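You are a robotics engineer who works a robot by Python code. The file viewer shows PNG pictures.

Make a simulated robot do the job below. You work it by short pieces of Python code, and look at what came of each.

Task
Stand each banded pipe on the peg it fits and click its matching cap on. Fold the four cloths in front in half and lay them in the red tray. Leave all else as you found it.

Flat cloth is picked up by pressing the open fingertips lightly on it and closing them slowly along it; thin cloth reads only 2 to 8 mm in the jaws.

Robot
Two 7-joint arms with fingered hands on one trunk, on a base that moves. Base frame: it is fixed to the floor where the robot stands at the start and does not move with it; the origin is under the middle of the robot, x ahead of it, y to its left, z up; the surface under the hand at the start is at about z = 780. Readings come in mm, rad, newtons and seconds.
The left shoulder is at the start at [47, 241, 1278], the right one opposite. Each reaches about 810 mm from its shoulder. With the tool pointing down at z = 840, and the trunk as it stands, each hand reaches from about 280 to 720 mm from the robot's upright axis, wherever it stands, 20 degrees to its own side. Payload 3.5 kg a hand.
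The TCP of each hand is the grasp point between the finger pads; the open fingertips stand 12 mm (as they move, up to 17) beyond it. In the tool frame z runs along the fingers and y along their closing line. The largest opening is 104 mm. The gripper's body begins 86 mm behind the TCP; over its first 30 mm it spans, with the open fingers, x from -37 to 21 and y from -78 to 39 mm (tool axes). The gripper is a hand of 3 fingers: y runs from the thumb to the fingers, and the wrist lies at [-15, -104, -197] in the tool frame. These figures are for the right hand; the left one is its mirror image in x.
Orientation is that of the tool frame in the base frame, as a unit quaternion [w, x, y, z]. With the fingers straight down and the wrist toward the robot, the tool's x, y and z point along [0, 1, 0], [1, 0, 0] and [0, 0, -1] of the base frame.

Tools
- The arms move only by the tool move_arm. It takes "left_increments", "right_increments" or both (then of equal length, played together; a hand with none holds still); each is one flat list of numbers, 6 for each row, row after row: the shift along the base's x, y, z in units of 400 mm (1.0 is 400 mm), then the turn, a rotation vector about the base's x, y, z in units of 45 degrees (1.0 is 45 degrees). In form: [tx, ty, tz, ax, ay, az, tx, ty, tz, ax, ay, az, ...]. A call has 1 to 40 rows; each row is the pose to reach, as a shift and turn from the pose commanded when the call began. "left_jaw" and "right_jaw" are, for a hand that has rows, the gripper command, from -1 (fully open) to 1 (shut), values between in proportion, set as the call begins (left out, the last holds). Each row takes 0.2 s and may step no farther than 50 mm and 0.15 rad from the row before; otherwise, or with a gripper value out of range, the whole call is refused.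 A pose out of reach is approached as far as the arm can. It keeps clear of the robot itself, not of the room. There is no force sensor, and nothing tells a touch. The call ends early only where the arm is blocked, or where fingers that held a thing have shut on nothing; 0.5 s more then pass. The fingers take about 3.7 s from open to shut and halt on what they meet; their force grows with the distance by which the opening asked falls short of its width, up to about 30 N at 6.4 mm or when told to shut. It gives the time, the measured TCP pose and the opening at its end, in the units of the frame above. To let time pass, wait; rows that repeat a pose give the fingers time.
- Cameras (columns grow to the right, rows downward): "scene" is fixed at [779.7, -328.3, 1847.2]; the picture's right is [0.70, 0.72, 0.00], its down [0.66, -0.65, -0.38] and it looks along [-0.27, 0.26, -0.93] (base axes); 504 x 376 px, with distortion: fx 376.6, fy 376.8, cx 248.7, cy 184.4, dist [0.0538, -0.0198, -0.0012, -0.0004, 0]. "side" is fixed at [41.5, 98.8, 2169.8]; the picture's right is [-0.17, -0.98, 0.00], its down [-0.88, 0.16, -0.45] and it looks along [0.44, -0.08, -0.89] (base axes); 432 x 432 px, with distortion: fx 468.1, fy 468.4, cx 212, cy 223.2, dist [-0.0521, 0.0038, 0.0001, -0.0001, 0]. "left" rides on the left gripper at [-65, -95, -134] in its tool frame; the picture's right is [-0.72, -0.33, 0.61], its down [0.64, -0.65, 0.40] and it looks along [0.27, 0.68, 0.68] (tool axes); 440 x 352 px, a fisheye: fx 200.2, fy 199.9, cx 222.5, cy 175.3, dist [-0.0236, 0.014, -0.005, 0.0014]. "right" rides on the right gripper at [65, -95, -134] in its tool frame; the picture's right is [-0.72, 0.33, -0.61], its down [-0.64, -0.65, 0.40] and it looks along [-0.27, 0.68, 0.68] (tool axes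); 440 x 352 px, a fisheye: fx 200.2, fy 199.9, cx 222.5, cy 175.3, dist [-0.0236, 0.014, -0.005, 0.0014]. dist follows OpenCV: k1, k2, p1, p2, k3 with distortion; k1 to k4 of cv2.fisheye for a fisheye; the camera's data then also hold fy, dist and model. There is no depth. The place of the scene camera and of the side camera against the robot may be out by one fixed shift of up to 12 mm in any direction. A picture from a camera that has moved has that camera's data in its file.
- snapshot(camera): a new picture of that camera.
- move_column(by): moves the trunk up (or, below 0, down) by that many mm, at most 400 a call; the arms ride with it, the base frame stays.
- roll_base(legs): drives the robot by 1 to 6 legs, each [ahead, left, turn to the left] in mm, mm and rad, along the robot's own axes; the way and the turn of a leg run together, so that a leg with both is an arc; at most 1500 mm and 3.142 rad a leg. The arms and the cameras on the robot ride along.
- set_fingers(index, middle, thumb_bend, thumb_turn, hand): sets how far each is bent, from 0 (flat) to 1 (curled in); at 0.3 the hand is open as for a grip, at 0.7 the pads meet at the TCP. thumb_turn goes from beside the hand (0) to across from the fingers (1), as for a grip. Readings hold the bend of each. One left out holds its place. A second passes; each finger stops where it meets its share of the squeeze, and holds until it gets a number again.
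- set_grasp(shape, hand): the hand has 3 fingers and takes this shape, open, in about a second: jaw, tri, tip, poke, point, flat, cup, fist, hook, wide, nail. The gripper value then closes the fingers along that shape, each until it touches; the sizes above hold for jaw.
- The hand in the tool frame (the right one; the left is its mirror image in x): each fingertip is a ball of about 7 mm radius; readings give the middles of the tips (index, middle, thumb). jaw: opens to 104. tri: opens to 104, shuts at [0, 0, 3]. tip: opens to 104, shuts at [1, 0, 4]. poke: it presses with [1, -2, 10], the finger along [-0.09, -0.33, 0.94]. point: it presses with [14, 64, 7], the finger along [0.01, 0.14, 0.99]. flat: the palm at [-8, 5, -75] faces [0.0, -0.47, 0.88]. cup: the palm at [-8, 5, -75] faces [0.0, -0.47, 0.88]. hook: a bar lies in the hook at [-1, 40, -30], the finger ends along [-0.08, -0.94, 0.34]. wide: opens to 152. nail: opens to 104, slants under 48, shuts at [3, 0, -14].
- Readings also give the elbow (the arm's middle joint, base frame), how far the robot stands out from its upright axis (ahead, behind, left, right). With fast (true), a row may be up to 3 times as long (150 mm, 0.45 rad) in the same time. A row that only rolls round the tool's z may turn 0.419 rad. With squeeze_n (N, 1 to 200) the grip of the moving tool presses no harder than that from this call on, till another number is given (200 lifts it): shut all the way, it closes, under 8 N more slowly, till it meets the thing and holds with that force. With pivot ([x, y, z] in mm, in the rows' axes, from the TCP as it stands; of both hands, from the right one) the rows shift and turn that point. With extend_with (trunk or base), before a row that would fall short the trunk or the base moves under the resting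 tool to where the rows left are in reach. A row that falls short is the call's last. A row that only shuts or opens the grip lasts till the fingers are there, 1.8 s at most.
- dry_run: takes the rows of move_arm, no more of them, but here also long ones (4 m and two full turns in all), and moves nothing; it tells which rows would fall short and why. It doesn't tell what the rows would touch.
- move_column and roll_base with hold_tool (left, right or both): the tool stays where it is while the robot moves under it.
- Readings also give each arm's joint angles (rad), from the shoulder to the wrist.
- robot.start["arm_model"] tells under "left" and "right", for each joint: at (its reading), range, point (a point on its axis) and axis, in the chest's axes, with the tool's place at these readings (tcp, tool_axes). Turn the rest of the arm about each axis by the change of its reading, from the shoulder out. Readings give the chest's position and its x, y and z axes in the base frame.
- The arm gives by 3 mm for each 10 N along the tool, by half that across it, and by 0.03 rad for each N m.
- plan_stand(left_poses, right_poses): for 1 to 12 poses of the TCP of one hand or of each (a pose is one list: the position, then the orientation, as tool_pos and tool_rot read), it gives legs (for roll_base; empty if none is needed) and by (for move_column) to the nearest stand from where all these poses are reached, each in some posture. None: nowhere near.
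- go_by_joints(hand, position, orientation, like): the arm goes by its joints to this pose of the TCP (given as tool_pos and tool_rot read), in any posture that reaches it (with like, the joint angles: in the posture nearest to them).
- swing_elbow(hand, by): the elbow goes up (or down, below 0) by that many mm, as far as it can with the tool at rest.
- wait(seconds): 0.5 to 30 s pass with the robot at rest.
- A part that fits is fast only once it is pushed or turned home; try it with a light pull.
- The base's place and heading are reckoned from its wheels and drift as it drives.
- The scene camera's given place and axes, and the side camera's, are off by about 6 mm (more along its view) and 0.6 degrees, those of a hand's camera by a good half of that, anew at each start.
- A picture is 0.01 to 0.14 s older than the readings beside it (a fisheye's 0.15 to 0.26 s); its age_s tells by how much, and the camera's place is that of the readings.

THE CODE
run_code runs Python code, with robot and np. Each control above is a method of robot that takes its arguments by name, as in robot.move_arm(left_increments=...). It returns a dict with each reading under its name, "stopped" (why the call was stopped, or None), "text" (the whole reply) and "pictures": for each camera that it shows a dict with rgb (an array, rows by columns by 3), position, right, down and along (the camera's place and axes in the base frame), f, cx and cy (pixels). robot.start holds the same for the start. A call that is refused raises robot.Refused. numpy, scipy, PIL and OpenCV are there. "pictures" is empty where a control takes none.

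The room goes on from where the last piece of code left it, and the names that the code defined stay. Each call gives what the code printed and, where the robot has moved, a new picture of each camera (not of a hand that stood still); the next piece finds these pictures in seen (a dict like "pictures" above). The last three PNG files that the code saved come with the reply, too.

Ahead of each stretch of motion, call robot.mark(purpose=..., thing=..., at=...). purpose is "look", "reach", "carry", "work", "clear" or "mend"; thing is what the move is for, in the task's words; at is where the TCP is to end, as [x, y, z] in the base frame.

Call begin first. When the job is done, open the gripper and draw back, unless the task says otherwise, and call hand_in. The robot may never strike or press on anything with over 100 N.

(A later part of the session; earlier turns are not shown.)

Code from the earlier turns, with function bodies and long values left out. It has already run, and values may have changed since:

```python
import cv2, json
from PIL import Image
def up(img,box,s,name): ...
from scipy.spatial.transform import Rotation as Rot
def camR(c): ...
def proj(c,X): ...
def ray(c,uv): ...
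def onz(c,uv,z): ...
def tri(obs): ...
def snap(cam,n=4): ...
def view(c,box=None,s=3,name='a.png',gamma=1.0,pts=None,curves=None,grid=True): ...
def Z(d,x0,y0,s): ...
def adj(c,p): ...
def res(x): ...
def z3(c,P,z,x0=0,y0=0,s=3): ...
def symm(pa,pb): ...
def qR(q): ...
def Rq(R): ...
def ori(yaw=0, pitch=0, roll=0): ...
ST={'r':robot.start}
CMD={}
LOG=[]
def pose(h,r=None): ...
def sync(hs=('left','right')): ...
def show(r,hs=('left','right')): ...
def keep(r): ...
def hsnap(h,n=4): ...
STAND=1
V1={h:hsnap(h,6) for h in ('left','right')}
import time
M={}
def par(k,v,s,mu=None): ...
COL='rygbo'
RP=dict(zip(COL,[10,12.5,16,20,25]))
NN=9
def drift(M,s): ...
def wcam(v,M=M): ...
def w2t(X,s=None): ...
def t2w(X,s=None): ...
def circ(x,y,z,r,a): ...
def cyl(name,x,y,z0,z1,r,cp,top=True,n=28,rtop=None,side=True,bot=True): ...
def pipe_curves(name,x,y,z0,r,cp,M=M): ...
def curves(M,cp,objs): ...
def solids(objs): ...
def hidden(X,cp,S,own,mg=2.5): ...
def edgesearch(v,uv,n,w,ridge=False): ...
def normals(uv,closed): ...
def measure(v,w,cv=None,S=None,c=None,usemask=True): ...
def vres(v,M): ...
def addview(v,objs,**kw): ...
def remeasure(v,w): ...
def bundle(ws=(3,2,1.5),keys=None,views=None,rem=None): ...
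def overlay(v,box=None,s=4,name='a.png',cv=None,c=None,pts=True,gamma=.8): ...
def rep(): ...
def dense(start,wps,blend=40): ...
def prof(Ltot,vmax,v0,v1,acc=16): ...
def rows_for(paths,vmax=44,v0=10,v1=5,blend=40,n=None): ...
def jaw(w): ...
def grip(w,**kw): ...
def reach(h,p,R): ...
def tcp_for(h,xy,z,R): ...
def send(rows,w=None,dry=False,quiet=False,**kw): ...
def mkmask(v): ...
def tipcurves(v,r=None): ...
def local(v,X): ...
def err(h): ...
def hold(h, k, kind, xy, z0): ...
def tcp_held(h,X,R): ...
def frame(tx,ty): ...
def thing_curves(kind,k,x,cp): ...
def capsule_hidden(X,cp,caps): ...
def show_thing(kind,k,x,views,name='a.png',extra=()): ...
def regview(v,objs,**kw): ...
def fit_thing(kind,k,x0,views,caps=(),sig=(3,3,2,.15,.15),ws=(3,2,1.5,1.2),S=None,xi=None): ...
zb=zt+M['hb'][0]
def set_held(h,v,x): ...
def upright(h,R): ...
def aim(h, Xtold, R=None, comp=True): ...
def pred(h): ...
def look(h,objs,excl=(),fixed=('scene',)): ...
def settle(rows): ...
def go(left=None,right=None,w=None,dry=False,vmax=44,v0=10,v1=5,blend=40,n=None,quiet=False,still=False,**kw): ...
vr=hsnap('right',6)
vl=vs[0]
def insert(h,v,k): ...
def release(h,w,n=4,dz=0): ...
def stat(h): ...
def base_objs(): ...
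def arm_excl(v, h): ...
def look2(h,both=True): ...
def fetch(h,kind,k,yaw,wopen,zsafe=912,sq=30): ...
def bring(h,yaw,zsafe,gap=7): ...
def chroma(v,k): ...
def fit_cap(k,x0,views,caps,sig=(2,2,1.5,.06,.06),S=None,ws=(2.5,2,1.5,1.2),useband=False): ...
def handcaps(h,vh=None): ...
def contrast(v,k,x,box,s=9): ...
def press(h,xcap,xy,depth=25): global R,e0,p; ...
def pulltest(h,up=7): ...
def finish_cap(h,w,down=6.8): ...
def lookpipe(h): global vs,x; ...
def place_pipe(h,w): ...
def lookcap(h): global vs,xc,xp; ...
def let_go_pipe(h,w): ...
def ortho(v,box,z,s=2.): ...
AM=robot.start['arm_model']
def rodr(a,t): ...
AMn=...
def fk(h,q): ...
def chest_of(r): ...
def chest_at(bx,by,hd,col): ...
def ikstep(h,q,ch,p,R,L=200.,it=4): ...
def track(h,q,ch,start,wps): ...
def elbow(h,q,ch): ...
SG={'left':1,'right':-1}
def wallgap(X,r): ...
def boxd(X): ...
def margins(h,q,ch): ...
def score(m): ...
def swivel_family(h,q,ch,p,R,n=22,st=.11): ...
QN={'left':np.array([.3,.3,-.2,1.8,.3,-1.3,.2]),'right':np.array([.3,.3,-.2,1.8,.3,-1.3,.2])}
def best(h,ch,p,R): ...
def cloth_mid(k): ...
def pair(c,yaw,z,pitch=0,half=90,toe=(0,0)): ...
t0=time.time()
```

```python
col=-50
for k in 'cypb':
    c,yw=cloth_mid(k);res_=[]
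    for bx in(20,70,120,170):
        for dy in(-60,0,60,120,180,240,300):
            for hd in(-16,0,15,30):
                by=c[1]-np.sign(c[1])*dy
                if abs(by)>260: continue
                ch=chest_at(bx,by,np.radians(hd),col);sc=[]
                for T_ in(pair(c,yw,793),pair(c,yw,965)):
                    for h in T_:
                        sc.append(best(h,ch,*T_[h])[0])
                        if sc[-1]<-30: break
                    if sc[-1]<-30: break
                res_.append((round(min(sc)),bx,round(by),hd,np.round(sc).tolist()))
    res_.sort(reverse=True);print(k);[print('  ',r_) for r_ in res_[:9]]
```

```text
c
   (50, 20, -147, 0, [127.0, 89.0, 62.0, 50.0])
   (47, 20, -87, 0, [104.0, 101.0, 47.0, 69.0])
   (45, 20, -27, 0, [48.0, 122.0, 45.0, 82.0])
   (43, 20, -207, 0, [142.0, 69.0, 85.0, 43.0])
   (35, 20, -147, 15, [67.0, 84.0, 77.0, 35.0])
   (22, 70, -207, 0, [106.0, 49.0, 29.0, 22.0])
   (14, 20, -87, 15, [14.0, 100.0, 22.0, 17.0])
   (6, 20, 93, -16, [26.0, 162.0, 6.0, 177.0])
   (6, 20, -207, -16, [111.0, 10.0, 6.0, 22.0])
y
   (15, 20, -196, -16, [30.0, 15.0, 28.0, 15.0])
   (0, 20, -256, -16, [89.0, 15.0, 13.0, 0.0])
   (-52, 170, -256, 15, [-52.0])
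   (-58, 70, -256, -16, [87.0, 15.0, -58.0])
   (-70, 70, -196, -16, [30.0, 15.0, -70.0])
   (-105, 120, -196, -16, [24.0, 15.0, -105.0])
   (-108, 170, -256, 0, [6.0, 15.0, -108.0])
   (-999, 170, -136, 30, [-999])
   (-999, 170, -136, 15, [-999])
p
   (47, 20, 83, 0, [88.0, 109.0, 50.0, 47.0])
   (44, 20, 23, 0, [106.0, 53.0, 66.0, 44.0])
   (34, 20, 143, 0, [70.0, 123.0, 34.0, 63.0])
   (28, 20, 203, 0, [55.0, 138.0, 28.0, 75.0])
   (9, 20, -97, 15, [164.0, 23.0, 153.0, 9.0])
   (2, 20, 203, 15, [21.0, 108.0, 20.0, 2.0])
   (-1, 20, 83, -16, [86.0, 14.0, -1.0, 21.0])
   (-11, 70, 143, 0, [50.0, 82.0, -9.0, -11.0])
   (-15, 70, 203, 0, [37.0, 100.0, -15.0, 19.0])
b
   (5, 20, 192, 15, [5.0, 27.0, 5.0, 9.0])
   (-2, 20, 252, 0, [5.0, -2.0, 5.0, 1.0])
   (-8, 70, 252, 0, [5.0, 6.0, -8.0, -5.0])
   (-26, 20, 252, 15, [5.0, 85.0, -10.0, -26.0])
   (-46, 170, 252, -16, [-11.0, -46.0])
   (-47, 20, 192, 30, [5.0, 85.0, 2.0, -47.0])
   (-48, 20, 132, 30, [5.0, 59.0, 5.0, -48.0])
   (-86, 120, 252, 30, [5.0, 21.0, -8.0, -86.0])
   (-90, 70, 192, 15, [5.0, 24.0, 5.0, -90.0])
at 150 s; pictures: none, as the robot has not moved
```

```python
def ride(P_,s0,s1):
    Rz=Rot.from_euler('z',s1[2]-s0[2]);return (Rz.apply(P_[0]-[s0[0],s0[1],0])+[s1[0],s1[1],0],Rz*P_[1])
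def goto(h,q,ch,p,R,step=45):
    t,T,_,_=fk(h,q);p0=ch[0]+ch[1]@t;R0=Rot.from_matrix(ch[1]@T);rv=(R*R0.inv()).as_rotvec()
    n=int(max(np.linalg.norm(p-p0)/step,np.linalg.norm(rv)/.15))+1;sc=999;worst=None
    for i in range(1,n+1):
        q,e=ikstep(h,q,ch,p0+(p-p0)*i/n,(Rot.from_rotvec(rv*i/n)*R0).as_matrix(),it=3);m=margins(h,q,ch);s=score(m)-(100+e if e>2 else 0)
        if s<sc: sc,worst=s,m
    return q,sc,worst
TC=np.array([809,-412.]);TY=2.2
def tray_pose(x,z,pitch): return pair(TC+(x-809)*np.array([1,.0384]),TY,z,pitch)
def lifted(c,yw,fw=50): return pair(np.array(c)+[fw,0],yw,975,0)
def simround(h,q,k,S,Tst,col,verbose=False):
    # q: posture at the tray stand in the clear pose
    c,yw=cloth_mid(k);chT=chest_at(*Tst,col);chS=chest_at(*S,col);out=[]
    pre=pair(c+[20,0],yw,900)[h]
    q,s,m=goto(h,q,chT,*ride(pre,S,Tst));out.append((s,'retract',m))
    for f in(.33,.66,1): m=margins(h,q,chest_at(*(np.array(Tst)*(1-f)+np.array(S)*f),col));out.append((score(m),'roll',m))
    q,s,m=goto(h,q,chS,*pair(c,yw,793)[h]);out.append((s,'pick',m));qp=q
    q,s,m=goto(h,q,chS,*lifted(c,yw)[h]);out.append((s,'lift',m))
    for f in(.33,.66,1): m=margins(h,q,chest_at(*(np.array(S)*(1-f)+np.array(Tst)*f),col));out.append((score(m),'roll2',m))
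    for nm,T_ in(('over',tray_pose(880,975,22)),('lay',tray_pose(760,815,30)),('clear',tray_pose(730,900,20))):
        q,s,m=goto(h,q,chT,*T_[h]);out.append((s,nm,m))
    if verbose:
        for s,nm,m in out: print('   ',h,k,nm,round(s),{a:round(b,2) for a,b in m.items()})
    return min(o[0] for o in out),q
def fam(h,Tst,col):
    ch=chest_at(*Tst,col);p,R=tray_pose(730,900,20)[h];F=swivel_family(h,QN[h],ch,p,R.as_matrix(),n=14,st=.12);F.sort(key=lambda q:elbow(h,q,ch)[2]);return F,ch
rad=np.radians
Tst=(170,-205,rad(-16));STS=dict(c=(25,-130,0),y=(30,-205,rad(-15)),p=(25,80,0),b=(20,205,rad(13)))
for col in(-60,-20):
  for h in('left','right'):
    F,ch=fam(h,Tst,col)
    for q in sorted(F,key=lambda q:q[2])[::2]:
        if score(margins(h,q,ch))>-40: print(col,h,q.round(2),elbow(h,q,ch).round(),[round(simround(h,q,k,STS[k],Tst,col)[0]) for k in 'cypb'])
```

```text
-60 left [ 1.06  0.17 -1.34  1.58 -0.06 -1.66  1.53] [ 541.  -37. 1043.] [40, 30, 23, -182]
-60 left [ 0.95  0.14 -1.21  1.58 -0.18 -1.65  1.41] [ 522.  -41. 1020.] [33, 13, 34, -171]
-60 left [ 0.85  0.09 -1.08  1.58 -0.29 -1.62  1.29] [ 501.  -47. 1000.] [20, -7, 23, -155]
-60 left [ 0.75  0.03 -0.95  1.58 -0.41 -1.58  1.18] [478. -57. 983.] [5, -29, 8, -131]
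-60 left [ 0.66 -0.04 -0.83  1.58 -0.52 -1.52  1.07] [453. -71. 969.] [-13, -55, -9, -100]
-60 left [ 0.58 -0.13 -0.71  1.58 -0.63 -1.45  0.96] [426. -87. 960.] [-36, -84, -30, -63]
-60 right [ 0.63  0.28 -0.46  1.62  0.31 -0.96  0.19] [ 303. -568.  973.] [-10, -49, -30, -90]
-60 right [ 0.58  0.17 -0.32  1.62  0.28 -1.    0.04] [ 303. -538.  961.] [-6, -19, -64, -225]
-60 right [ 0.55  0.05 -0.19  1.62  0.24 -1.03 -0.11] [ 306. -505.  954.] [-39, -16, -102, -251]
-60 right [ 0.53 -0.07 -0.06  1.62  0.2  -1.06 -0.26] [ 312. -472.  953.] [-81, -32, -227, -270]
-20 left [ 1.01  0.14 -1.4   1.43 -0.07 -1.54  1.59] [ 523.  -40. 1077.] [14, 14, 14, -173]
-20 left [ 0.9   0.12 -1.26  1.43 -0.19 -1.52  1.48] [ 505.  -42. 1056.] [11, 10, 12, -164]
-20 left [ 0.81  0.08 -1.12  1.43 -0.31 -1.5   1.37] [ 485.  -47. 1037.] [5, 1, 6, -151]
-20 left [ 0.71  0.03 -0.98  1.43 -0.42 -1.46  1.26] [ 463.  -56. 1021.] [-4, -21, -3, -131]
-20 left [ 0.62 -0.04 -0.84  1.43 -0.54 -1.4   1.16] [ 439.  -67. 1009.] [-19, -46, -16, -105]
-20 left [ 0.55 -0.12 -0.71  1.43 -0.65 -1.33  1.05] [ 415.  -83. 1000.] [-36, -74, -32, -72]
-20 right [ 0.65  0.35 -0.62  1.46  0.32 -0.78  0.31] [ 295. -582. 1025.] [-116, -99, -117, -117]
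-20 right [ 0.59  0.26 -0.47  1.46  0.31 -0.81  0.16] [ 293. -557. 1011.] [-116, -87, -117, -119]
-20 right [ 0.55  0.16 -0.33  1.46  0.29 -0.85  0.  ] [ 293. -530. 1001.] [-122, -98, -124, -228]
-20 right [ 0.52  0.05 -0.19  1.46  0.26 -0.88 -0.15] [ 295. -500.  995.] [-130, -115, -132, -261]
-20 right [ 0.5  -0.07 -0.06  1.46  0.23 -0.91 -0.3 ] [ 300. -470.  994.] [-138, -132, -236, -278]
at 150 s; pictures: none, as the robot has not moved
```

```python
col=-70
F,ch=fam('right',Tst,col);qR_=min(F,key=lambda q:abs(elbow('right',q,ch)[1]+540));F,ch=fam('left',Tst,col);qL_=min(F,key=lambda q:abs(q[2]+1.28))
for k in 'cy': simround('right',qR_,k,STS[k],Tst,col,True)
from scipy.optimize import minimize
def total(z,ks='cyp',verbose=False):
    Tst_=(min(z[0],172),z[1],rad(z[2]));col=z[3];ch=chest_at(*Tst_,col);sc=[]
    Q={}
    for h,q3 in(('left',z[4]),('right',z[5])):
        p,R=tray_pose(730,900,20)[h];F=swivel_family(h,qL_ if h=='left' else qR_,ch,p,R.as_matrix(),n=5,st=.12)
        if not F: return -500
        F=np.array(sorted(F,key=lambda q:q[2]));q=np.array([np.interp(q3,F[:,2],F[:,j]) for j in range(7)]);Q[h]=ikstep(h,q,ch,p,R.as_matrix())[0]
    for i,k in enumerate(ks):
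        S=(z[6+3*i],z[7+3*i],rad(z[8+3*i]))
        sc.append(min(np.hypot(S[0]+147,S[1]+442),np.hypot(S[0]+175,S[1]-385))-240-20)
        for h in Q: sc.append(simround(h,Q[h],k,S,Tst_,col,verbose)[0])
    if verbose: print(Q,np.round(sc))
    sc=np.array(sc);return -8*np.log(np.exp(-np.clip(sc,-300,200)/8).sum())
z=np.array([170,-200,-16,-70,-1.28,-.38,20,-170,0,25,-215,-15,20,110,0.]);sg=np.array([5,12,3,15,.08,.06,15,25,4,10,12,3,15,25,4.])
t0=time.time();f=total(z);print(f,time.time()-t0);rng=np.random.default_rng(0)
while time.time()-t0<100:
    z2=z+sg*rng.normal(size=15)*(rng.random(15)<.35);f2=total(z2)
    if f2>f: z,f=z2,f2
print(f,z);ZB=z.copy()
```

```text
right c retract 18 {'wall': np.float64(74.48), 'body': np.float64(52.24), 'joint': np.float64(0.29), 'q2': np.float64(0.02), 'q4': np.float64(2.02), 'ez': np.float64(85.45)}
    right c roll 18 {'wall': np.float64(112.16), 'body': np.float64(52.24), 'joint': np.float64(0.29), 'q2': np.float64(0.02), 'q4': np.float64(2.02), 'ez': np.float64(85.45)}
    right c roll 18 {'wall': np.float64(152.15), 'body': np.float64(52.24), 'joint': np.float64(0.29), 'q2': np.float64(0.02), 'q4': np.float64(2.02), 'ez': np.float64(85.45)}
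    right c roll 18 {'wall': np.float64(186.95), 'body': np.float64(52.24), 'joint': np.float64(0.29), 'q2': np.float64(0.02), 'q4': np.float64(2.02), 'ez': np.float64(85.45)}
    right c pick 25 {'wall': np.float64(186.95), 'body': np.float64(47.47), 'joint': np.float64(0.4), 'q2': np.float64(0.04), 'q4': np.float64(1.99), 'ez': np.float64(76.29)}
    right c lift 1 {'wall': np.float64(186.95), 'body': np.float64(78.16), 'joint': np.float64(0.11), 'q2': np.float64(-0.04), 'q4': np.float64(1.97), 'ez': np.float64(122.13)}
    right c roll2 1 {'wall': np.float64(156.06), 'body': np.float64(78.16), 'joint': np.float64(0.11), 'q2': np.float64(-0.04), 'q4': np.float64(1.97), 'ez': np.float64(122.13)}
    right c roll2 1 {'wall': np.float64(115.61), 'body': np.float64(78.16), 'joint': np.float64(0.11), 'q2': np.float64(-0.04), 'q4': np.float64(1.97), 'ez': np.float64(122.13)}
    right c roll2 1 {'wall': np.float64(70.82), 'body': np.float64(78.16), 'joint': np.float64(0.11), 'q2': np.float64(-0.04), 'q4': np.float64(1.97), 'ez': np.float64(122.13)}
    right c over -4 {'wall': np.float64(32.52), 'body': np.float64(139.37), 'joint': np.float64(0.35), 'q2': np.float64(-0.05), 'q4': np.float64(0.8), 'ez': np.float64(232.31)}
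    right c lay 8 {'wall': np.float64(32.52), 'body': np.float64(128.66), 'joint': np.float64(0.39), 'q2': np.float64(-0.01), 'q4': np.float64(1.0), 'ez': np.float64(188.54)}
    right c clear 23 {'wall': np.float64(32.54), 'body': np.float64(85.0), 'joint': np.float64(0.51), 'q2': np.float64(0.11), 'q4': np.float64(1.45), 'ez': np.float64(93.85)}
    right y retract -17 {'wall': np.float64(-6.9), 'body': np.float64(132.73), 'joint': np.float64(0.48), 'q2': np.float64(0.25), 'q4': np.float64(1.78), 'ez': np.float64(116.39)}
    right y roll -14 {'wall': np.float64(-4.4), 'body': np.float64(132.73), 'joint': np.float64(0.48), 'q2': np.float64(0.25), 'q4': np.float64(1.78), 'ez': np.float64(116.39)}
    right y roll -12 {'wall': np.float64(-1.88), 'body': np.float64(132.73), 'joint': np.float64(0.48), 'q2': np.float64(0.25), 'q4': np.float64(1.78), 'ez': np.float64(116.39)}
    right y roll -9 {'wall': np.float64(0.72), 'body': np.float64(132.73), 'joint': np.float64(0.48), 'q2': np.float64(0.25), 'q4': np.float64(1.78), 'ez': np.float64(116.39)}
    right y pick -5 {'wall': np.float64(4.69), 'body': np.float64(125.72), 'joint': np.float64(0.57), 'q2': np.float64(0.26), 'q4': np.float64(1.76), 'ez': np.float64(105.09)}
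    right y lift -12 {'wall': np.float64(-2.42), 'body': np.float64(150.02), 'joint': np.float64(0.33), 'q2': np.float64(0.21), 'q4': np.float64(1.71), 'ez': np.float64(156.45)}
    right y roll2 -15 {'wall': np.float64(-5.25), 'body': np.float64(150.02), 'joint': np.float64(0.33), 'q2': np.float64(0.21), 'q4': np.float64(1.71), 'ez': np.float64(156.45)}
    right y roll2 -18 {'wall': np.float64(-8.07), 'body': np.float64(150.02), 'joint': np.float64(0.33), 'q2': np.float64(0.21), 'q4': np.float64(1.71), 'ez': np.float64(156.45)}
    right y roll2 -21 {'wall': np.float64(-10.96), 'body': np.float64(150.02), 'joint': np.float64(0.33), 'q2': np.float64(0.21), 'q4': np.float64(1.71), 'ez': np.float64(156.45)}
    right y over -12 {'wall': np.float64(-1.94), 'body': np.float64(146.81), 'joint': np.float64(0.48), 'q2': np.float64(0.17), 'q4': np.float64(1.58), 'ez': np.float64(164.05)}
    right y lay 15 {'wall': np.float64(32.52), 'body': np.float64(132.7), 'joint': np.float64(0.41), 'q2': np.float64(0.01), 'q4': np.float64(1.0), 'ez': np.float64(190.03)}
    right y clear 11 {'wall': np.float64(21.49), 'body': np.float64(106.17), 'joint': np.float64(0.56), 'q2': np.float64(0.16), 'q4': np.float64(1.65), 'ez': np.float64(105.34)}
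-33.94120478197837 0.3139655590057373
-1.9416923503681678 [ 172.13 -210.55  -13.95  -49.68   -1.54   -0.32  -19.77 -100.06    4.29   27.65 -207.17  -26.87   -6.04  134.24   14.12]
at 150 s; pictures: none, as the robot has not moved
```

```python
def score(m): return min(m['wall']-5,m['body']+5,(m['joint']-.04)*300,(m['q2']+.12)*250,(m['q4']-.45)*150,m['ez']-20)
z=ZB.copy();z[6:9]=[20,-140,0];z[12:15]=[20,110,5];f=total(z);t0=time.time()
while time.time()-t0<110:
    z2=z+sg*.7*rng.normal(size=15)*(rng.random(15)<.3);z2[0]=min(z2[0],172);z2[[6,9,12]]=np.maximum(z2[[6,9,12]],5);f2=total(z2)
    if f2>f: z,f=z2,f2
print(f,z);ZB=z.copy()
import io,contextlib
b_=io.StringIO()
with contextlib.redirect_stdout(b_): total(z,verbose=True)
print('\n'.join(l for l in b_.getvalue().replace('np.float64','').split('\n') if ' roll' not in l))
```

```text
11.76274399135327 [ 172.   -205.81  -13.39  -49.14   -1.39   -0.25   17.28  -86.34    5.66   19.65 -180.08  -23.59    5.    144.57    8.53]
    left c retract 65 {'wall': (251.26), 'body': (129.37), 'joint': (0.41), 'q2': (0.14), 'q4': (1.57), 'ez': (211.35)}
    left c pick 76 {'wall': (326.59), 'body': (111.81), 'joint': (0.59), 'q2': (0.18), 'q4': (1.55), 'ez': (174.62)}
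    left c lift 65 {'wall': (334.75), 'body': (146.63), 'joint': (0.35), 'q2': (0.14), 'q4': (1.66), 'ez': (254.28)}
    left c over 34 {'wall': (242.92), 'body': (146.35), 'joint': (0.42), 'q2': (0.02), 'q4': (0.96), 'ez': (280.02)}
    left c lay 34 {'wall': (242.95), 'body': (103.43), 'joint': (0.42), 'q2': (0.02), 'q4': (1.11), 'ez': (180.71)}
    left c clear 46 {'wall': (242.95), 'body': (116.48), 'joint': (0.47), 'q2': (0.06), 'q4': (1.27), 'ez': (187.58)}
    right c retract 28 {'wall': (32.56), 'body': (94.03), 'joint': (0.57), 'q2': (0.17), 'q4': (1.78), 'ez': (111.18)}
    right c pick 65 {'wall': (209.18), 'body': (61.92), 'joint': (0.55), 'q2': (0.15), 'q4': (1.92), 'ez': (84.51)}
    right c lift 34 {'wall': (225.77), 'body': (97.07), 'joint': (0.15), 'q2': (0.11), 'q4': (2.05), 'ez': (126.94)}
    right c over 28 {'wall': (32.51), 'body': (140.36), 'joint': (0.39), 'q2': (-0.01), 'q4': (0.84), 'ez': (238.32)}
    right c lay 28 {'wall': (32.52), 'body': (127.96), 'joint': (0.43), 'q2': (0.02), 'q4': (1.01), 'ez': (198.19)}
    right c clear 28 {'wall': (32.54), 'body': (84.24), 'joint': (0.53), 'q2': (0.13), 'q4': (1.42), 'ez': (110.84)}
    left y retract 60 {'wall': (275.29), 'body': (141.45), 'joint': (0.24), 'q2': (0.19), 'q4': (1.6), 'ez': (209.51)}
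    left y pick 69 {'wall': (235.31), 'body': (118.54), 'joint': (0.46), 'q2': (0.16), 'q4': (1.42), 'ez': (172.42)}
    left y lift 35 {'wall': (233.38), 'body': (159.63), 'joint': (0.16), 'q2': (0.19), 'q4': (1.59), 'ez': (247.57)}
    left y over 34 {'wall': (242.92), 'body': (145.77), 'joint': (0.42), 'q2': (0.02), 'q4': (0.96), 'ez': (278.63)}
    left y lay 34 {'wall': (242.95), 'body': (102.4), 'joint': (0.42), 'q2': (0.02), 'q4': (1.11), 'ez': (179.32)}
    left y clear 46 {'wall': (242.95), 'body': (115.29), 'joint': (0.46), 'q2': (0.06), 'q4': (1.27), 'ez': (185.91)}
    right y retract 21 {'wall': (25.58), 'body': (107.91), 'joint': (0.57), 'q2': (0.16), 'q4': (1.6), 'ez': (130.08)}
    right y pick 20 {'wall': (24.62), 'body': (108.24), 'joint': (0.51), 'q2': (0.11), 'q4': (1.42), 'ez': (145.9)}
    right y lift 18 {'wall': (23.2), 'body': (133.03), 'joint': (0.46), 'q2': (0.05), 'q4': (1.37), 'ez': (201.07)}
    right y over 28 {'wall': (32.51), 'body': (141.95), 'joint': (0.4), 'q2': (0.0), 'q4': (0.84), 'ez': (238.91)}
    right y lay 28 {'wall': (32.52), 'body': (130.27), 'joint': (0.44), 'q2': (0.04), 'q4': (1.01), 'ez': (198.94)}
    right y clear 26 {'wall': (30.54), 'body': (98.51), 'joint': (0.56), 'q2': (0.16), 'q4': (1.64), 'ez': (118.17)}
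    left p retract 74 {'wall': (261.33), 'body': (133.89), 'joint': (0.44), 'q2': (0.18), 'q4': (1.59), 'ez': (212.7)}
    left p pick 35 {'wall': (40.25), 'body': (141.94), 'joint': (0.62), 'q2': (0.32), 'q4': (1.72), 'ez': (209.5)}
    left p lift 38 {'wall': (42.61), 'body': (145.49), 'joint': (0.63), 'q2': (0.31), 'q4': (1.69), 'ez': (211.66)}
    left p over 35 {'wall': (242.92), 'body': (147.16), 'joint': (0.42), 'q2': (0.02), 'q4': (0.96), 'ez': (282.07)}
    left p lay 34 {'wall': (242.95), 'body': (104.88), 'joint': (0.42), 'q2': (0.02), 'q4': (1.11), 'ez': (182.77)}
    left p clear 46 {'wall': (242.95), 'body': (118.15), 'joint': (0.47), 'q2': (0.06), 'q4': (1.27), 'ez': (190.05)}
    right p retract 34 {'wall': (87.43), 'body': (37.85), 'joint': (0.33), 'q2': (0.01), 'q4': (2.07), 'ez': (94.57)}
    right p pick 34 {'wall': (472.83), 'body': (29.04), 'joint': (0.45), 'q2': (0.05), 'q4': (1.9), 'ez': (82.19)}
    right p lift 25 {'wall': (472.83), 'body': (63.83), 'joint': (0.12), 'q2': (-0.02), 'q4': (2.04), 'ez': (124.6)}
    right p over 25 {'wall': (32.51), 'body': (138.85), 'joint': (0.38), 'q2': (-0.02), 'q4': (0.84), 'ez': (237.84)}
    right p lay 28 {'wall': (32.52), 'body': (125.77), 'joint': (0.41), 'q2': (0.01), 'q4': (1.01), 'ez': (197.57)}
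    right p clear 28 {'wall': (32.54), 'body': (79.85), 'joint': (0.51), 'q2': (0.11), 'q4': (1.42), 'ez': (109.98)}
{'left': array([ 1.06,  0.11, -1.39,  1.49, -0.05, -1.6 ,  1.55]), 'right': array([ 0.51,  0.18, -0.25,  1.64,  0.27, -0.98,  0.01])} [132.  34.  28.  50.  34.  18.  40.  34.  25.]
at 150 s; pictures: none, as the robot has not moved
```

```python
col=-50;Tst=(172,-206,rad(-13.4));STS.update(c=(22,-115,rad(0)),y=(20,-180,rad(-23.6)),p=(10,135,rad(8)))
now=(173.5,-9.5,0.003);c,yw=cloth_mid('c');r=ST['r'];ch0=chest_of(r)
tg={h:ride(pair(c+[20,0],yw,925)[h],STS['c'],now) for h in SG};print(tg)
def rest_of(h,q,k,S,verbose=False):
    c,yw=cloth_mid(k);chT=chest_at(*Tst,col);chS=chest_at(*S,col);out=[]
    q,s,m=goto(h,q,chS,*pair(c,yw,793)[h]);out.append(s)
    q,s,m=goto(h,q,chS,*lifted(c,yw)[h]);out.append(s)
    for f in(.33,.66,1): out.append(score(margins(h,q,chest_at(*(np.array(S)*(1-f)+np.array(Tst)*f),col))))
    for T_ in(tray_pose(880,975,22),tray_pose(760,815,30),tray_pose(730,900,20)): q,s,m=goto(h,q,chT,*T_[h]);out.append(s)
    return min(out),q
for h in SG:
    q=np.array(r[h+'_joint angles']);q,s,m=goto(h,q,ch0,*tg[h]);print(h,s,elbow(h,q,ch0))
    ch1=chest_at(*now,col);p1=tg[h][0]+[0,0,80];q,s,m=goto(h,q,ch1,p1,tg[h][1]);print(' after column',q,elbow(h,q,ch1),m)
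    for qq in sorted(swivel_family(h,q,ch1,p1,tg[h][1].as_matrix(),n=16,st=.12),key=lambda q:q[2]):
        s,qe=rest_of(h,qq,'c',STS['c'])
        if s>0: print('   ',qq,elbow(h,qq,ch1).round(),round(s),qe,[round(simround(h,qe,k,STS[k],Tst,col)[0]) for k in 'yp'])
```

```text
{'left': (array([659.95,  50.33, 925.  ]), Rotation.from_matrix(array([[-0.04,  1.  ,  0.  ],
                            [ 1.  ,  0.04,  0.  ],
                            [ 0.  ,  0.  , -1.  ]]))), 'right': (array([ 667.19, -129.53,  925.  ]), Rotation.from_matrix(array([[-0.04,  1.  ,  0.  ],
                            [ 1.  ,  0.04,  0.  ],
                            [ 0.  ,  0.  , -1.  ]])))}
left 83.06237699766476 [ 538.3   339.82 1101.54]
 after column [ 1.54  0.45 -1.5   1.99  0.81 -1.62  1.53] [ 514.59  337.83 1188.7 ] {'wall': np.float64(206.03328376505175), 'body': np.float64(140.8256839772978), 'joint': np.float64(0.38937305117457766), 'q2': np.float64(0.4513059998832091), 'q4': np.float64(1.9907710984312916), 'ez': np.float64(343.6996414937182)}
    [ 1.93  0.4  -1.92  1.99  1.01 -1.32  1.77] [ 516.  325. 1287.] 1 [ 1.61  0.02 -2.09  1.5   0.55 -1.45  2.12] [5, -3]
    [ 1.86  0.42 -1.85  1.99  0.98 -1.37  1.73] [ 517.  330. 1271.] 7 [ 1.56  0.04 -2.03  1.5   0.5  -1.48  2.07] [11, 5]
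    [ 1.8   0.43 -1.78  1.99  0.95 -1.42  1.69] [ 518.  334. 1254.] 13 [ 1.51  0.07 -1.96  1.5   0.45 -1.51  2.02] [16, 11]
    [ 1.74  0.45 -1.71  1.99  0.91 -1.48  1.65] [ 518.  336. 1238.] 18 [ 1.46  0.08 -1.9   1.5   0.39 -1.53  1.97] [21, 17]
    [ 1.67  0.45 -1.64  1.99  0.88 -1.52  1.62] [ 517.  338. 1221.] 22 [ 1.41  0.1  -1.83  1.5   0.34 -1.55  1.92] [25, 22]
    [ 1.61  0.45 -1.57  1.99  0.85 -1.57  1.57] [ 516.  338. 1205.] 26 [ 1.36  0.11 -1.77  1.5   0.28 -1.57  1.86] [28, 25]
    [ 1.54  0.45 -1.5   1.99  0.81 -1.62  1.53] [ 515.  338. 1189.] 29 [ 1.31  0.12 -1.71  1.5   0.23 -1.58  1.81] [31, 23]
    [ 1.48  0.45 -1.43  1.99  0.77 -1.66  1.49] [ 513.  336. 1173.] 31 [ 1.26  0.12 -1.64  1.5   0.17 -1.59  1.76] [33, 23]
    [ 1.41  0.43 -1.36  1.99  0.73 -1.7   1.44] [ 510.  334. 1157.] 33 [ 1.22  0.13 -1.58  1.5   0.12 -1.6   1.71] [34, 24]
    [ 1.35  0.42 -1.29  1.99  0.69 -1.74  1.39] [ 507.  330. 1141.] 34 [ 1.17  0.12 -1.52  1.5   0.07 -1.6   1.66] [35, 26]
    [ 1.29  0.4  -1.23  1.99  0.64 -1.78  1.35] [ 503.  325. 1126.] 35 [ 1.12  0.12 -1.46  1.5   0.01 -1.61  1.6 ] [35, 29]
    [ 1.23  0.38 -1.16  1.99  0.59 -1.82  1.29] [ 499.  320. 1111.] 35 [ 1.07  0.11 -1.4   1.5  -0.04 -1.61  1.55] [35, 33]
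    [ 1.18  0.36 -1.1   1.99  0.54 -1.85  1.24] [ 494.  313. 1097.] 34 [ 1.02  0.1  -1.34  1.5  -0.09 -1.6   1.5 ] [29, 34]
    [ 1.12  0.33 -1.04  1.99  0.49 -1.88  1.18] [ 489.  306. 1083.] 32 [ 0.98  0.09 -1.28  1.5  -0.15 -1.6   1.45] [25, 30]
    [ 1.07  0.3  -0.98  1.99  0.44 -1.91  1.12] [ 484.  298. 1070.] 28 [ 0.93  0.08 -1.22  1.5  -0.2  -1.59  1.4 ] [21, 27]
    [ 1.02  0.26 -0.92  1.99  0.38 -1.94  1.06] [ 478.  288. 1058.] 25 [ 0.89  0.06 -1.16  1.5  -0.25 -1.58  1.35] [19, 23]
    [ 0.98  0.23 -0.87  1.99  0.32 -1.96  1.  ] [ 472.  278. 1047.] 21 [ 0.85  0.04 -1.11  1.5  -0.3  -1.56  1.3 ] [17, 19]
    [ 0.93  0.19 -0.82  1.99  0.26 -1.98  0.93] [ 466.  268. 1036.] 16 [ 0.81  0.02 -1.05  1.5  -0.35 -1.55  1.26] [12, 14]
    [ 0.89  0.15 -0.77  1.99  0.2  -1.99  0.87] [ 459.  257. 1026.] 12 [ 0.76 -0.01 -1.    1.5  -0.4  -1.53  1.21] [7, 9]
    [ 0.85  0.1  -0.72  1.99  0.13 -2.    0.8 ] [ 452.  245. 1018.] 6 [ 0.72 -0.03 -0.94  1.5  -0.45 -1.51  1.16] [1, 3]
    [ 0.81  0.06 -0.68  1.99  0.07 -2.01  0.73] [ 445.  232. 1010.] 1 [ 0.69 -0.06 -0.89  1.5  -0.5  -1.48  1.11] [-4, -2]
right 56.41883604232363 [ 494.93 -405.94 1035.52]
 after column [ 1.23  0.62 -1.13  2.08  0.69 -1.66  1.17] [ 475.18 -402.36 1123.16] {'wall': np.float64(148.29486953659352), 'body': np.float64(154.56568457346788), 'joint': np.float64(0.3429752255104912), 'q2': np.float64(0.6169420397446219), 'q4': np.float64(2.0770819406064116), 'ez': np.float64(278.15561946434514)}
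    [ 0.68  0.05 -0.39  2.08  0.03 -1.97  0.38] [ 418. -252.  986.] 13 [ 0.52  0.2  -0.28  1.64  0.28 -0.98  0.05] [14, 22]
    [ 0.65 -0.01 -0.35  2.08 -0.03 -1.97  0.3 ] [ 413. -236.  983.] 27 [ 0.51  0.15 -0.22  1.64  0.26 -0.99 -0.02] [18, 10]
    [ 0.64 -0.07 -0.31  2.08 -0.09 -1.97  0.23] [ 408. -220.  981.] 16 [ 0.5   0.1  -0.17  1.64  0.25 -1.01 -0.08] [18, -5]
    [ 0.62 -0.13 -0.27  2.08 -0.15 -1.96  0.16] [ 403. -203.  980.] 2 [ 0.49  0.05 -0.12  1.64  0.24 -1.02 -0.15] [15, -20]
at 150 s; pictures: none, as the robot has not moved
```

```python
c,yw=cloth_mid('c');PK=pair(c,yw,791,1.2)
robot.mark(purpose='reach',thing='cream cloth',at=PK['left'][0].tolist())
p,R=CMD['left'];tg={h:ride(pair(c+[20,0],yw,915,1.2)[h],STS['c'],now) for h in SG}
r=go(left=[(p+[0,0,52],R),tg['left']],right=[tg['right']],w={'left':50,'right':50},v0=8,v1=8,blend=24)
r=keep(robot.move_column(by=80));show(r)
def base_now():
    r=ST['r'];ch=chest_of(r);hd=np.arctan2(ch[1][1,0],ch[1][0,0]);return np.array(r['robot x, y, heading']),hd
def leg_to(S):
    b,hd=base_now();b=np.array([b[0],b[1],hd]);d=np.array(S[:2])-b[:2];dth=S[2]-b[2]
    a=b[2]+dth/2;k=1 if abs(dth)<1e-6 else (dth/2)/np.sin(dth/2)
    return [float(k*(d[0]*np.cos(a)+d[1]*np.sin(a))),float(k*(-d[0]*np.sin(a)+d[1]*np.cos(a))),float(dth)]
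def roll_to(S):
    global STAND
    L=leg_to(S);print('leg',np.round(L,3));r=keep(robot.roll_base(legs=[L]));show(r);sync()
    old=M['d%d'%STAND].copy();STAND+=1;par('d%d'%STAND,old,[10,10,.015])
    if r['stopped'] or 'bump' in r['text']: print(r['text']);raise RuntimeError('roll')
    return r
r=roll_to(STS['c'])
```

```text
left [659.2  49.7 914.6] ypr [ 2.43  1.13 -0.02] w 49.5 elb [538.0, 340.0, 1097.0] q [ 1.57  0.46 -1.51  2.1   0.75 -1.68  1.61] tips [[-6.0, 31.8, 4.2], [10.9, 32.2, 4.1], [1.4, -33.3, 3.1]]
right [ 667.9 -129.2  915.7] ypr [ 2.76  1.21 -0.11] w 48.8 elb [490.0, -407.0, 1026.0] q [ 1.22  0.63 -1.11  2.19  0.63 -1.71  1.2 ] tips [[5.8, 32.1, 4.0], [-11.4, 31.4, 3.2], [0.5, -32.2, 2.4]]
t 151.7 base [176.7, -7.6, 0.002] chest [239.9, -9.1, 1149.7] out [560.0, 240.0, 400.0, 470.0]
  err left [-0.75 -0.63 -0.4 ] [-0.03  0.06  0.12]
  err right [0.71 0.33 0.7 ] [-0.11 -0.02  0.45]
left [659.4  49.9 993.6] ypr [2.27 1.22 0.06] w 49.5 elb [483.0, 306.0, 1072.0] q [ 1.07  0.33 -1.04  2.    0.43 -1.87  1.17] tips [[-6.0, 31.8, 4.2], [10.9, 32.2, 4.1], [1.4, -33.3, 3.1]]
right [ 668.1 -129.4  994. ] ypr [ 2.76  1.13 -0.03] w 48.8 elb [450.0, -363.0, 1046.0] q [ 0.9   0.45 -0.79  2.09  0.44 -1.8   0.89] tips [[5.8, 32.1, 4.0], [-11.4, 31.4, 3.2], [0.5, -32.2, 2.4]]
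t 153.2 base [176.7, -7.6, 0.002] chest [215.7, -9.2, 1230.5] out [560.0, 240.0, 380.0, 430.0]
leg [-154.85 -107.18   -0.  ]
left [503.1 -60.5 994.9] ypr [1.94 1.3  0.14] w 49.5 elb [329.0, 197.0, 1073.0] q [ 1.07  0.33 -1.04  2.    0.43 -1.87  1.18] tips [[-6.0, 31.8, 4.2], [10.9, 32.2, 4.1], [1.4, -33.3, 3.1]]
right [ 510.6 -240.1  995.1] ypr [ 2.43  1.3  -0.03] w 48.8 elb [292.0, -472.0, 1046.0] q [ 0.9   0.46 -0.79  2.09  0.44 -1.8   0.89] tips [[5.8, 32.1, 4.0], [-11.4, 31.4, 3.2], [0.5, -32.2, 2.4]]
t 155.0 base [22.3, -117.6, -0.004] chest [58.8, -117.0, 1230.5] out [560.0, 240.0, 380.0, 430.0]
at 155 s; pictures: scene, right, left, side
```

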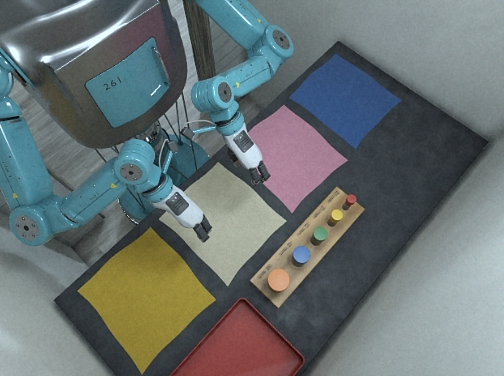

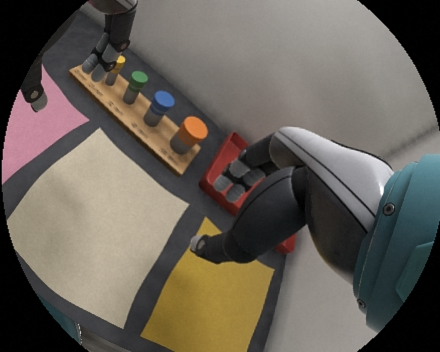

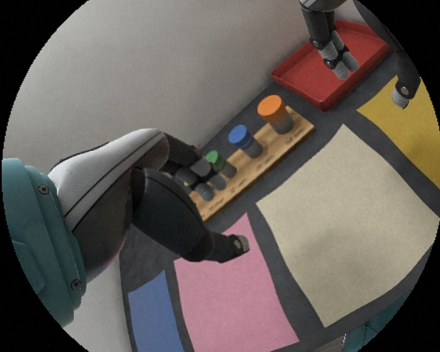

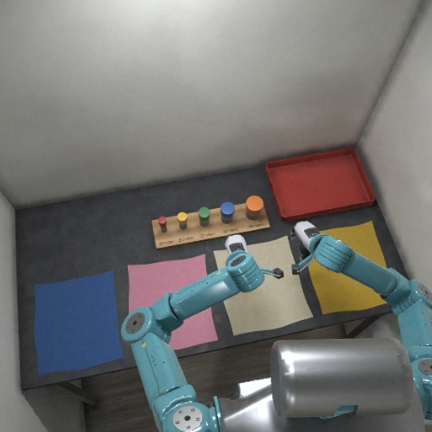

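```python
CLOTHS=list('bpcy');EXTRA={'X'+k:(*M['G'+k][:2],zb,zb+74,RP[k]+3) for k in COL}
def reloc(objs=None,extra_excl=None,ws=(8,6,4,2.5,1.5)):
    objs=objs or ['board']+['K'+k for k in CLOTHS];out={}
    for h,o in(('left','right'),('right','left')):
        v=hsnap(h,3);addview(v,objs,excl=arm_excl(v,o)+(extra_excl(v) if extra_excl else []),extra=dict(EXTRA));out[h]=v
    d='d%d'%STAND;bundle(ws[:-1],keys=[d],views=list(out.values()));sd=bundle(ws[-1:],keys=[d]+['v%d'%v['id'] for v in out.values()],views=list(out.values()))
    print('drift',M[d]*[1,1,1000],sd[d],[M['v%d'%v['id']][3:] for v in out.values()])
    Image.fromarray(np.hstack([overlay(out[h],None,2,None) for h in out])).save('a.png');return out
def told(P_): R,t=drift(M,STAND);return (w2t(P_[0]),Rot.from_matrix(R.T)*P_[1])
HV={h:told(P_) for h,P_ in pair(c,yw,825,1.2).items()}
r=go(left=[HV['left']],right=[HV['right']],v0=10,v1=6)
ch=chest_of(r);q=np.array(r['right_joint angles']);cand=[]
for qq in sorted(swivel_family('right',q,ch,HV['right'][0],HV['right'][1].as_matrix(),n=24,st=.05),key=lambda q:q[2]):
    s,qe=rest_of('right',qq,'c',STS['c'])
    if s>0: print('   ',qq,elbow('right',qq,ch).round(),round(s),qe,[round(simround('right',qe,k,STS[k],Tst,col)[0]) for k in 'yp'])
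print(elbow('right',q,ch))
```

```text
left [491.6 -56.6 825.6] ypr [1.94 1.3  0.14] w 49.5 elb [272.0, 211.0, 1011.0] q [ 0.8   0.39 -1.23  1.81  0.14 -1.47  1.27] tips [[-6.0, 31.8, 4.2], [10.9, 32.2, 4.1], [1.4, -33.3, 3.1]]
right [ 497.8 -237.2  825.7] ypr [ 1.95  1.13 -0.18] w 48.8 elb [225.0, -480.0, 993.0] q [ 0.61  0.49 -0.96  1.88  0.15 -1.37  0.98] tips [[5.8, 32.1, 4.0], [-11.4, 31.4, 3.2], [0.0, -33.6, 3.2]]
t 157.6 base [21.8, -117.9, -0.004] chest [58.7, -117.0, 1230.6] out [540.0, 240.0, 390.0, 430.0]
  err left [1.52 0.43 0.6 ] [ 0.14 -0.09 -0.1 ]
  err right [ 1.28 -0.29  0.7 ] [-0.18  0.06 -0.11]
    [ 0.31  0.18 -0.52  1.89 -0.06 -1.38  0.52] [ 161. -399.  940.] 3 [ 0.53  0.24 -0.32  1.64  0.28 -0.97  0.1 ] [4, 20]
    [ 0.29  0.16 -0.49  1.89 -0.08 -1.38  0.49] [ 158. -392.  938.] 9 [ 0.53  0.22 -0.3   1.64  0.28 -0.98  0.07] [10, 21]
    [ 0.28  0.13 -0.47  1.89 -0.09 -1.38  0.46] [ 155. -385.  937.] 15 [ 0.52  0.2  -0.27  1.64  0.27 -0.98  0.04] [16, 22]
    [ 0.27  0.11 -0.44  1.89 -0.1  -1.37  0.43] [ 151. -378.  935.] 21 [ 0.51  0.17 -0.25  1.64  0.27 -0.99  0.01] [18, 16]
    [ 0.26  0.08 -0.42  1.89 -0.12 -1.37  0.4 ] [ 148. -371.  934.] 28 [ 0.51  0.15 -0.22  1.64  0.26 -1.   -0.02] [18, 9]
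    [ 0.25  0.06 -0.4   1.89 -0.13 -1.37  0.37] [ 145. -364.  933.] 24 [ 0.5   0.13 -0.2   1.64  0.26 -1.   -0.05] [18, 3]
    [ 0.24  0.03 -0.37  1.89 -0.14 -1.36  0.34] [ 142. -356.  932.] 18 [ 0.5   0.11 -0.17  1.64  0.25 -1.01 -0.08] [18, -4]
    [ 0.23  0.   -0.35  1.89 -0.16 -1.36  0.3 ] [ 140. -349.  932.] 11 [ 0.49  0.08 -0.15  1.64  0.24 -1.01 -0.11] [18, -11]
    [ 0.22 -0.02 -0.33  1.89 -0.17 -1.35  0.27] [ 137. -341.  932.] 5 [ 0.49  0.06 -0.13  1.64  0.24 -1.02 -0.14] [16, -17]
[ 224.91 -479.19  993.15]
at 158 s; pictures: scene, right, left, side
```

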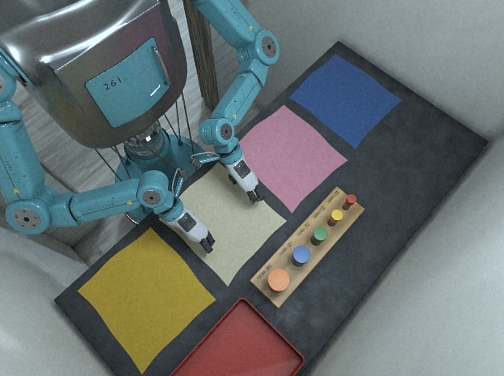

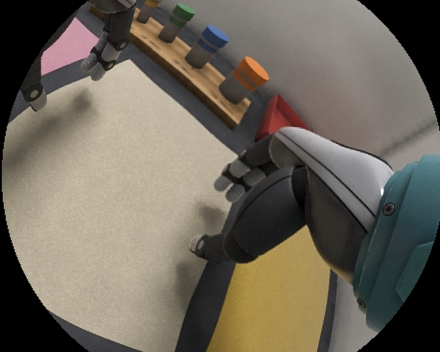

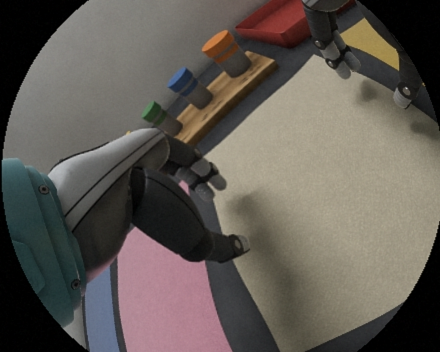

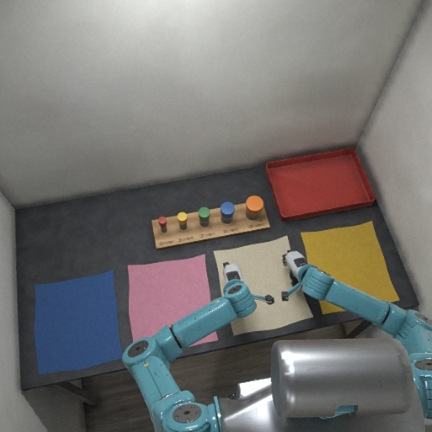

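```python
r=keep(robot.swing_elbow(hand='right',by=-58));show(r);print([l for l in r['text'].split('\n') if ':' not in l or 'elbow' in l])
for h in SG:
    s,qe=rest_of(h,np.array(r[h+'_joint angles']),'c',STS['c']);print(h,s,qe,[round(simround(h,qe,k,STS[k],Tst,col)[0]) for k in 'yp'])
VV=reloc()
```

```text
left [491.2 -56.5 825.1] ypr [1.94 1.3  0.14] w 49.5 elb [271.0, 211.0, 1011.0] q [ 0.8   0.39 -1.23  1.81  0.14 -1.48  1.27] tips [[-6.0, 31.8, 4.2], [10.9, 32.2, 4.1], [1.4, -33.3, 3.1]]
right [ 497.8 -237.5  825.6] ypr [ 1.95  1.05 -0.1 ] w 48.8 elb [163.0, -398.0, 940.0] q [ 0.31  0.18 -0.51  1.88 -0.06 -1.39  0.52] tips [[5.8, 32.1, 4.0], [-11.4, 31.4, 3.2], [0.0, -33.6, 3.2]]
t 158.8 base [21.8, -117.9, -0.004] chest [58.9, -117.2, 1230.3] out [540.0, 240.0, 390.0, 340.0]
['left_elbow: [271.0, 211.0, 1011.0]', 'right_elbow: [163.0, -398.0, 940.0]']
left 30.051422835133913 [ 0.96  0.09 -1.25  1.5  -0.17 -1.59  1.43] [23, 29]
right 3.711787890563457 [ 0.53  0.24 -0.32  1.64  0.28 -0.97  0.09] [4, 20]
median res px [0.12, 0.31]
median res px [0.07, 0.11]
drift [-2.01  2.44  1.45] [0.58 0.66 0.  ] [array([ 0.03, -0.33,  0.07]), array([-0.38,  0.12, -0.07])]
at 159 s; pictures: scene, side, a.png
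```

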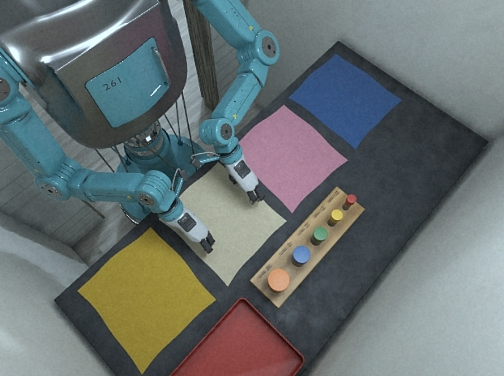

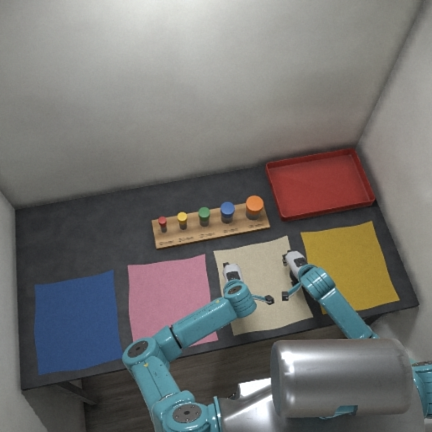

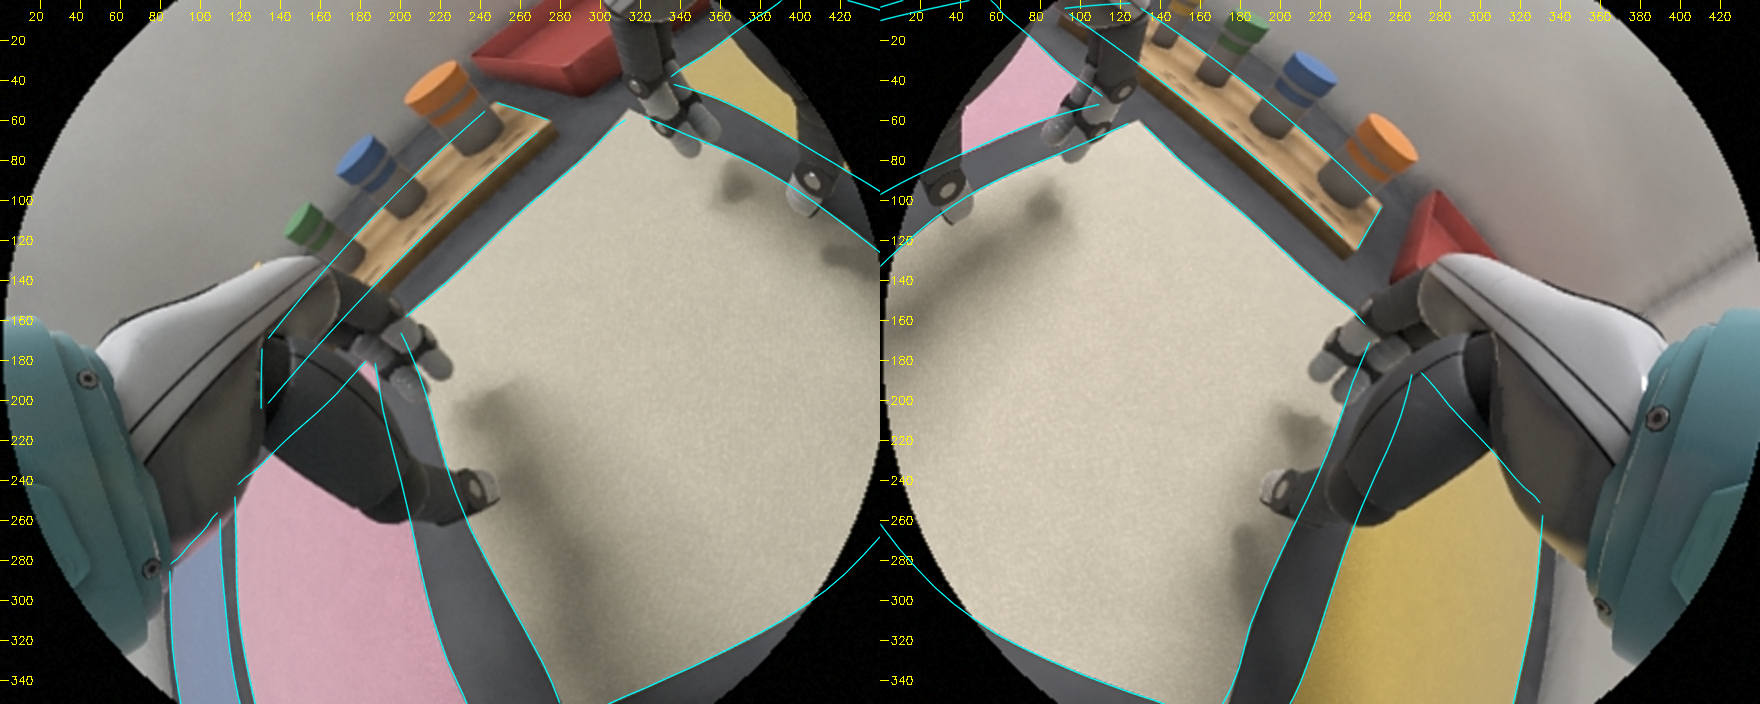

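```python
def touch(k,z=791,dx=0,pitch=1.2,dy=0):
    global E0
    c,yw=cloth_mid(k);E0={h:err(h) for h in SG};T_={h:told(P_) for h,P_ in pair(c+[dx,dy],yw,z,pitch).items()}
    r=go(**{h:[(T_[h][0]-E0[h]+[0,0,8],T_[h][1]),(T_[h][0]-E0[h],T_[h][1])] for h in SG},vmax=10,v0=6,v1=1.5,blend=4,still=True)
    for h in SG: print('give',h,err(h)-E0[h])
touch('c',dx=.5)
```

```text
left [491.1 -59.  792.5] ypr [1.94 1.3  0.14] w 49.9 elb [263.0, 205.0, 1002.0] q [ 0.76  0.36 -1.26  1.72  0.09 -1.39  1.29] tips [[-6.0, 31.8, 4.2], [10.9, 32.2, 4.1], [-0.2, -33.0, 3.6]]
right [ 497.7 -238.1  792.7] ypr [ 1.95  1.13 -0.18] w 49.0 elb [161.0, -410.0, 942.0] q [ 0.31  0.22 -0.57  1.79 -0.06 -1.28  0.59] tips [[5.8, 32.1, 4.0], [-11.4, 31.4, 3.2], [-1.1, -33.5, 3.4]]
t 160.1 base [21.8, -117.9, -0.004] chest [58.3, -117.1, 1230.6] out [540.0, 240.0, 390.0, 360.0]
  err left [1.17 0.29 1.6 ] [ 0.14 -0.09 -0.1 ]
  err right [ 1.48 -0.04  2.3 ] [-0.18  0.06 -0.11]
give left [ 0.05 -0.23  1.5 ]
give right [0.21 0.55 1.7 ]
at 160 s; pictures: scene, right, left, side
```

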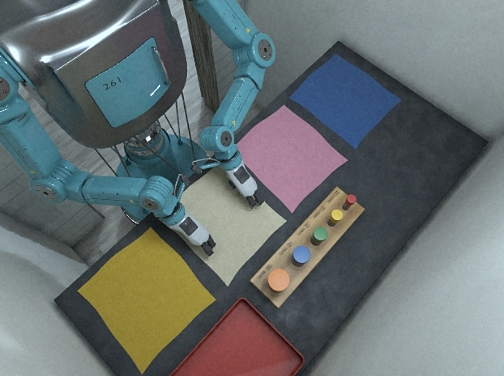

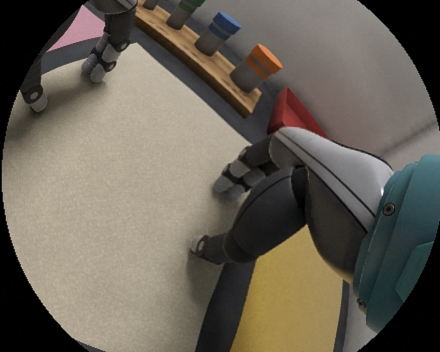

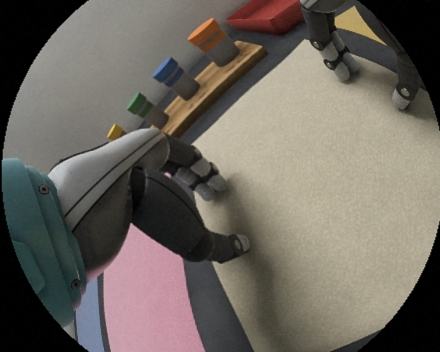

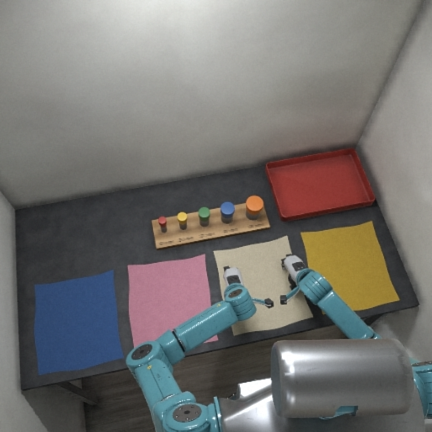

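```python
robot.mark(purpose='work',thing='cream cloth',at=(CMD['left'][0]+[50,0,180]).tolist())
r=grip({'left':0,'right':0})
if max(r['left_grip_width'],r['right_grip_width'])>10: r=keep(robot.wait(seconds=.7));show(r)
def both(name='a.png',s=2): 
    V={h:hsnap(h,2) for h in SG};Image.fromarray(np.hstack([view(V[h],None,s,None,.85) for h in SG])).save(name);return V
VV=both();sc_=snap('scene',3);sc_.update(cam='scene',stand=0);view(sc_,(140,140,310,300),6,'b.png')
```

```text
left [491.1 -59.3 792.1] ypr [1.94 1.38 0.22] w 0.0 elb [263.0, 205.0, 1002.0] q [ 0.76  0.36 -1.26  1.71  0.09 -1.39  1.29] tips [[-6.1, -2.7, 2.0], [11.8, -0.7, 3.9], [2.2, -1.5, 1.8]]
right [ 497.1 -237.9  791.8] ypr [ 1.95  1.13 -0.18] w 0.0 elb [160.0, -409.0, 941.0] q [ 0.31  0.22 -0.57  1.79 -0.06 -1.27  0.59] tips [[5.4, -2.8, 1.8], [-11.1, -1.3, 3.9], [-1.6, -4.7, 2.7]]
t 165.3 base [21.8, -117.9, -0.004] chest [58.3, -117.1, 1230.5] out [520.0, 240.0, 390.0, 360.0]
  err left [ 1.17 -0.01  1.2 ] [ 0.23 -0.17 -0.1 ]
  err right [0.88 0.16 1.4 ] [-0.18  0.06 -0.11]
at 170 s; pictures: scene, right, left, side, a.png, b.png
```

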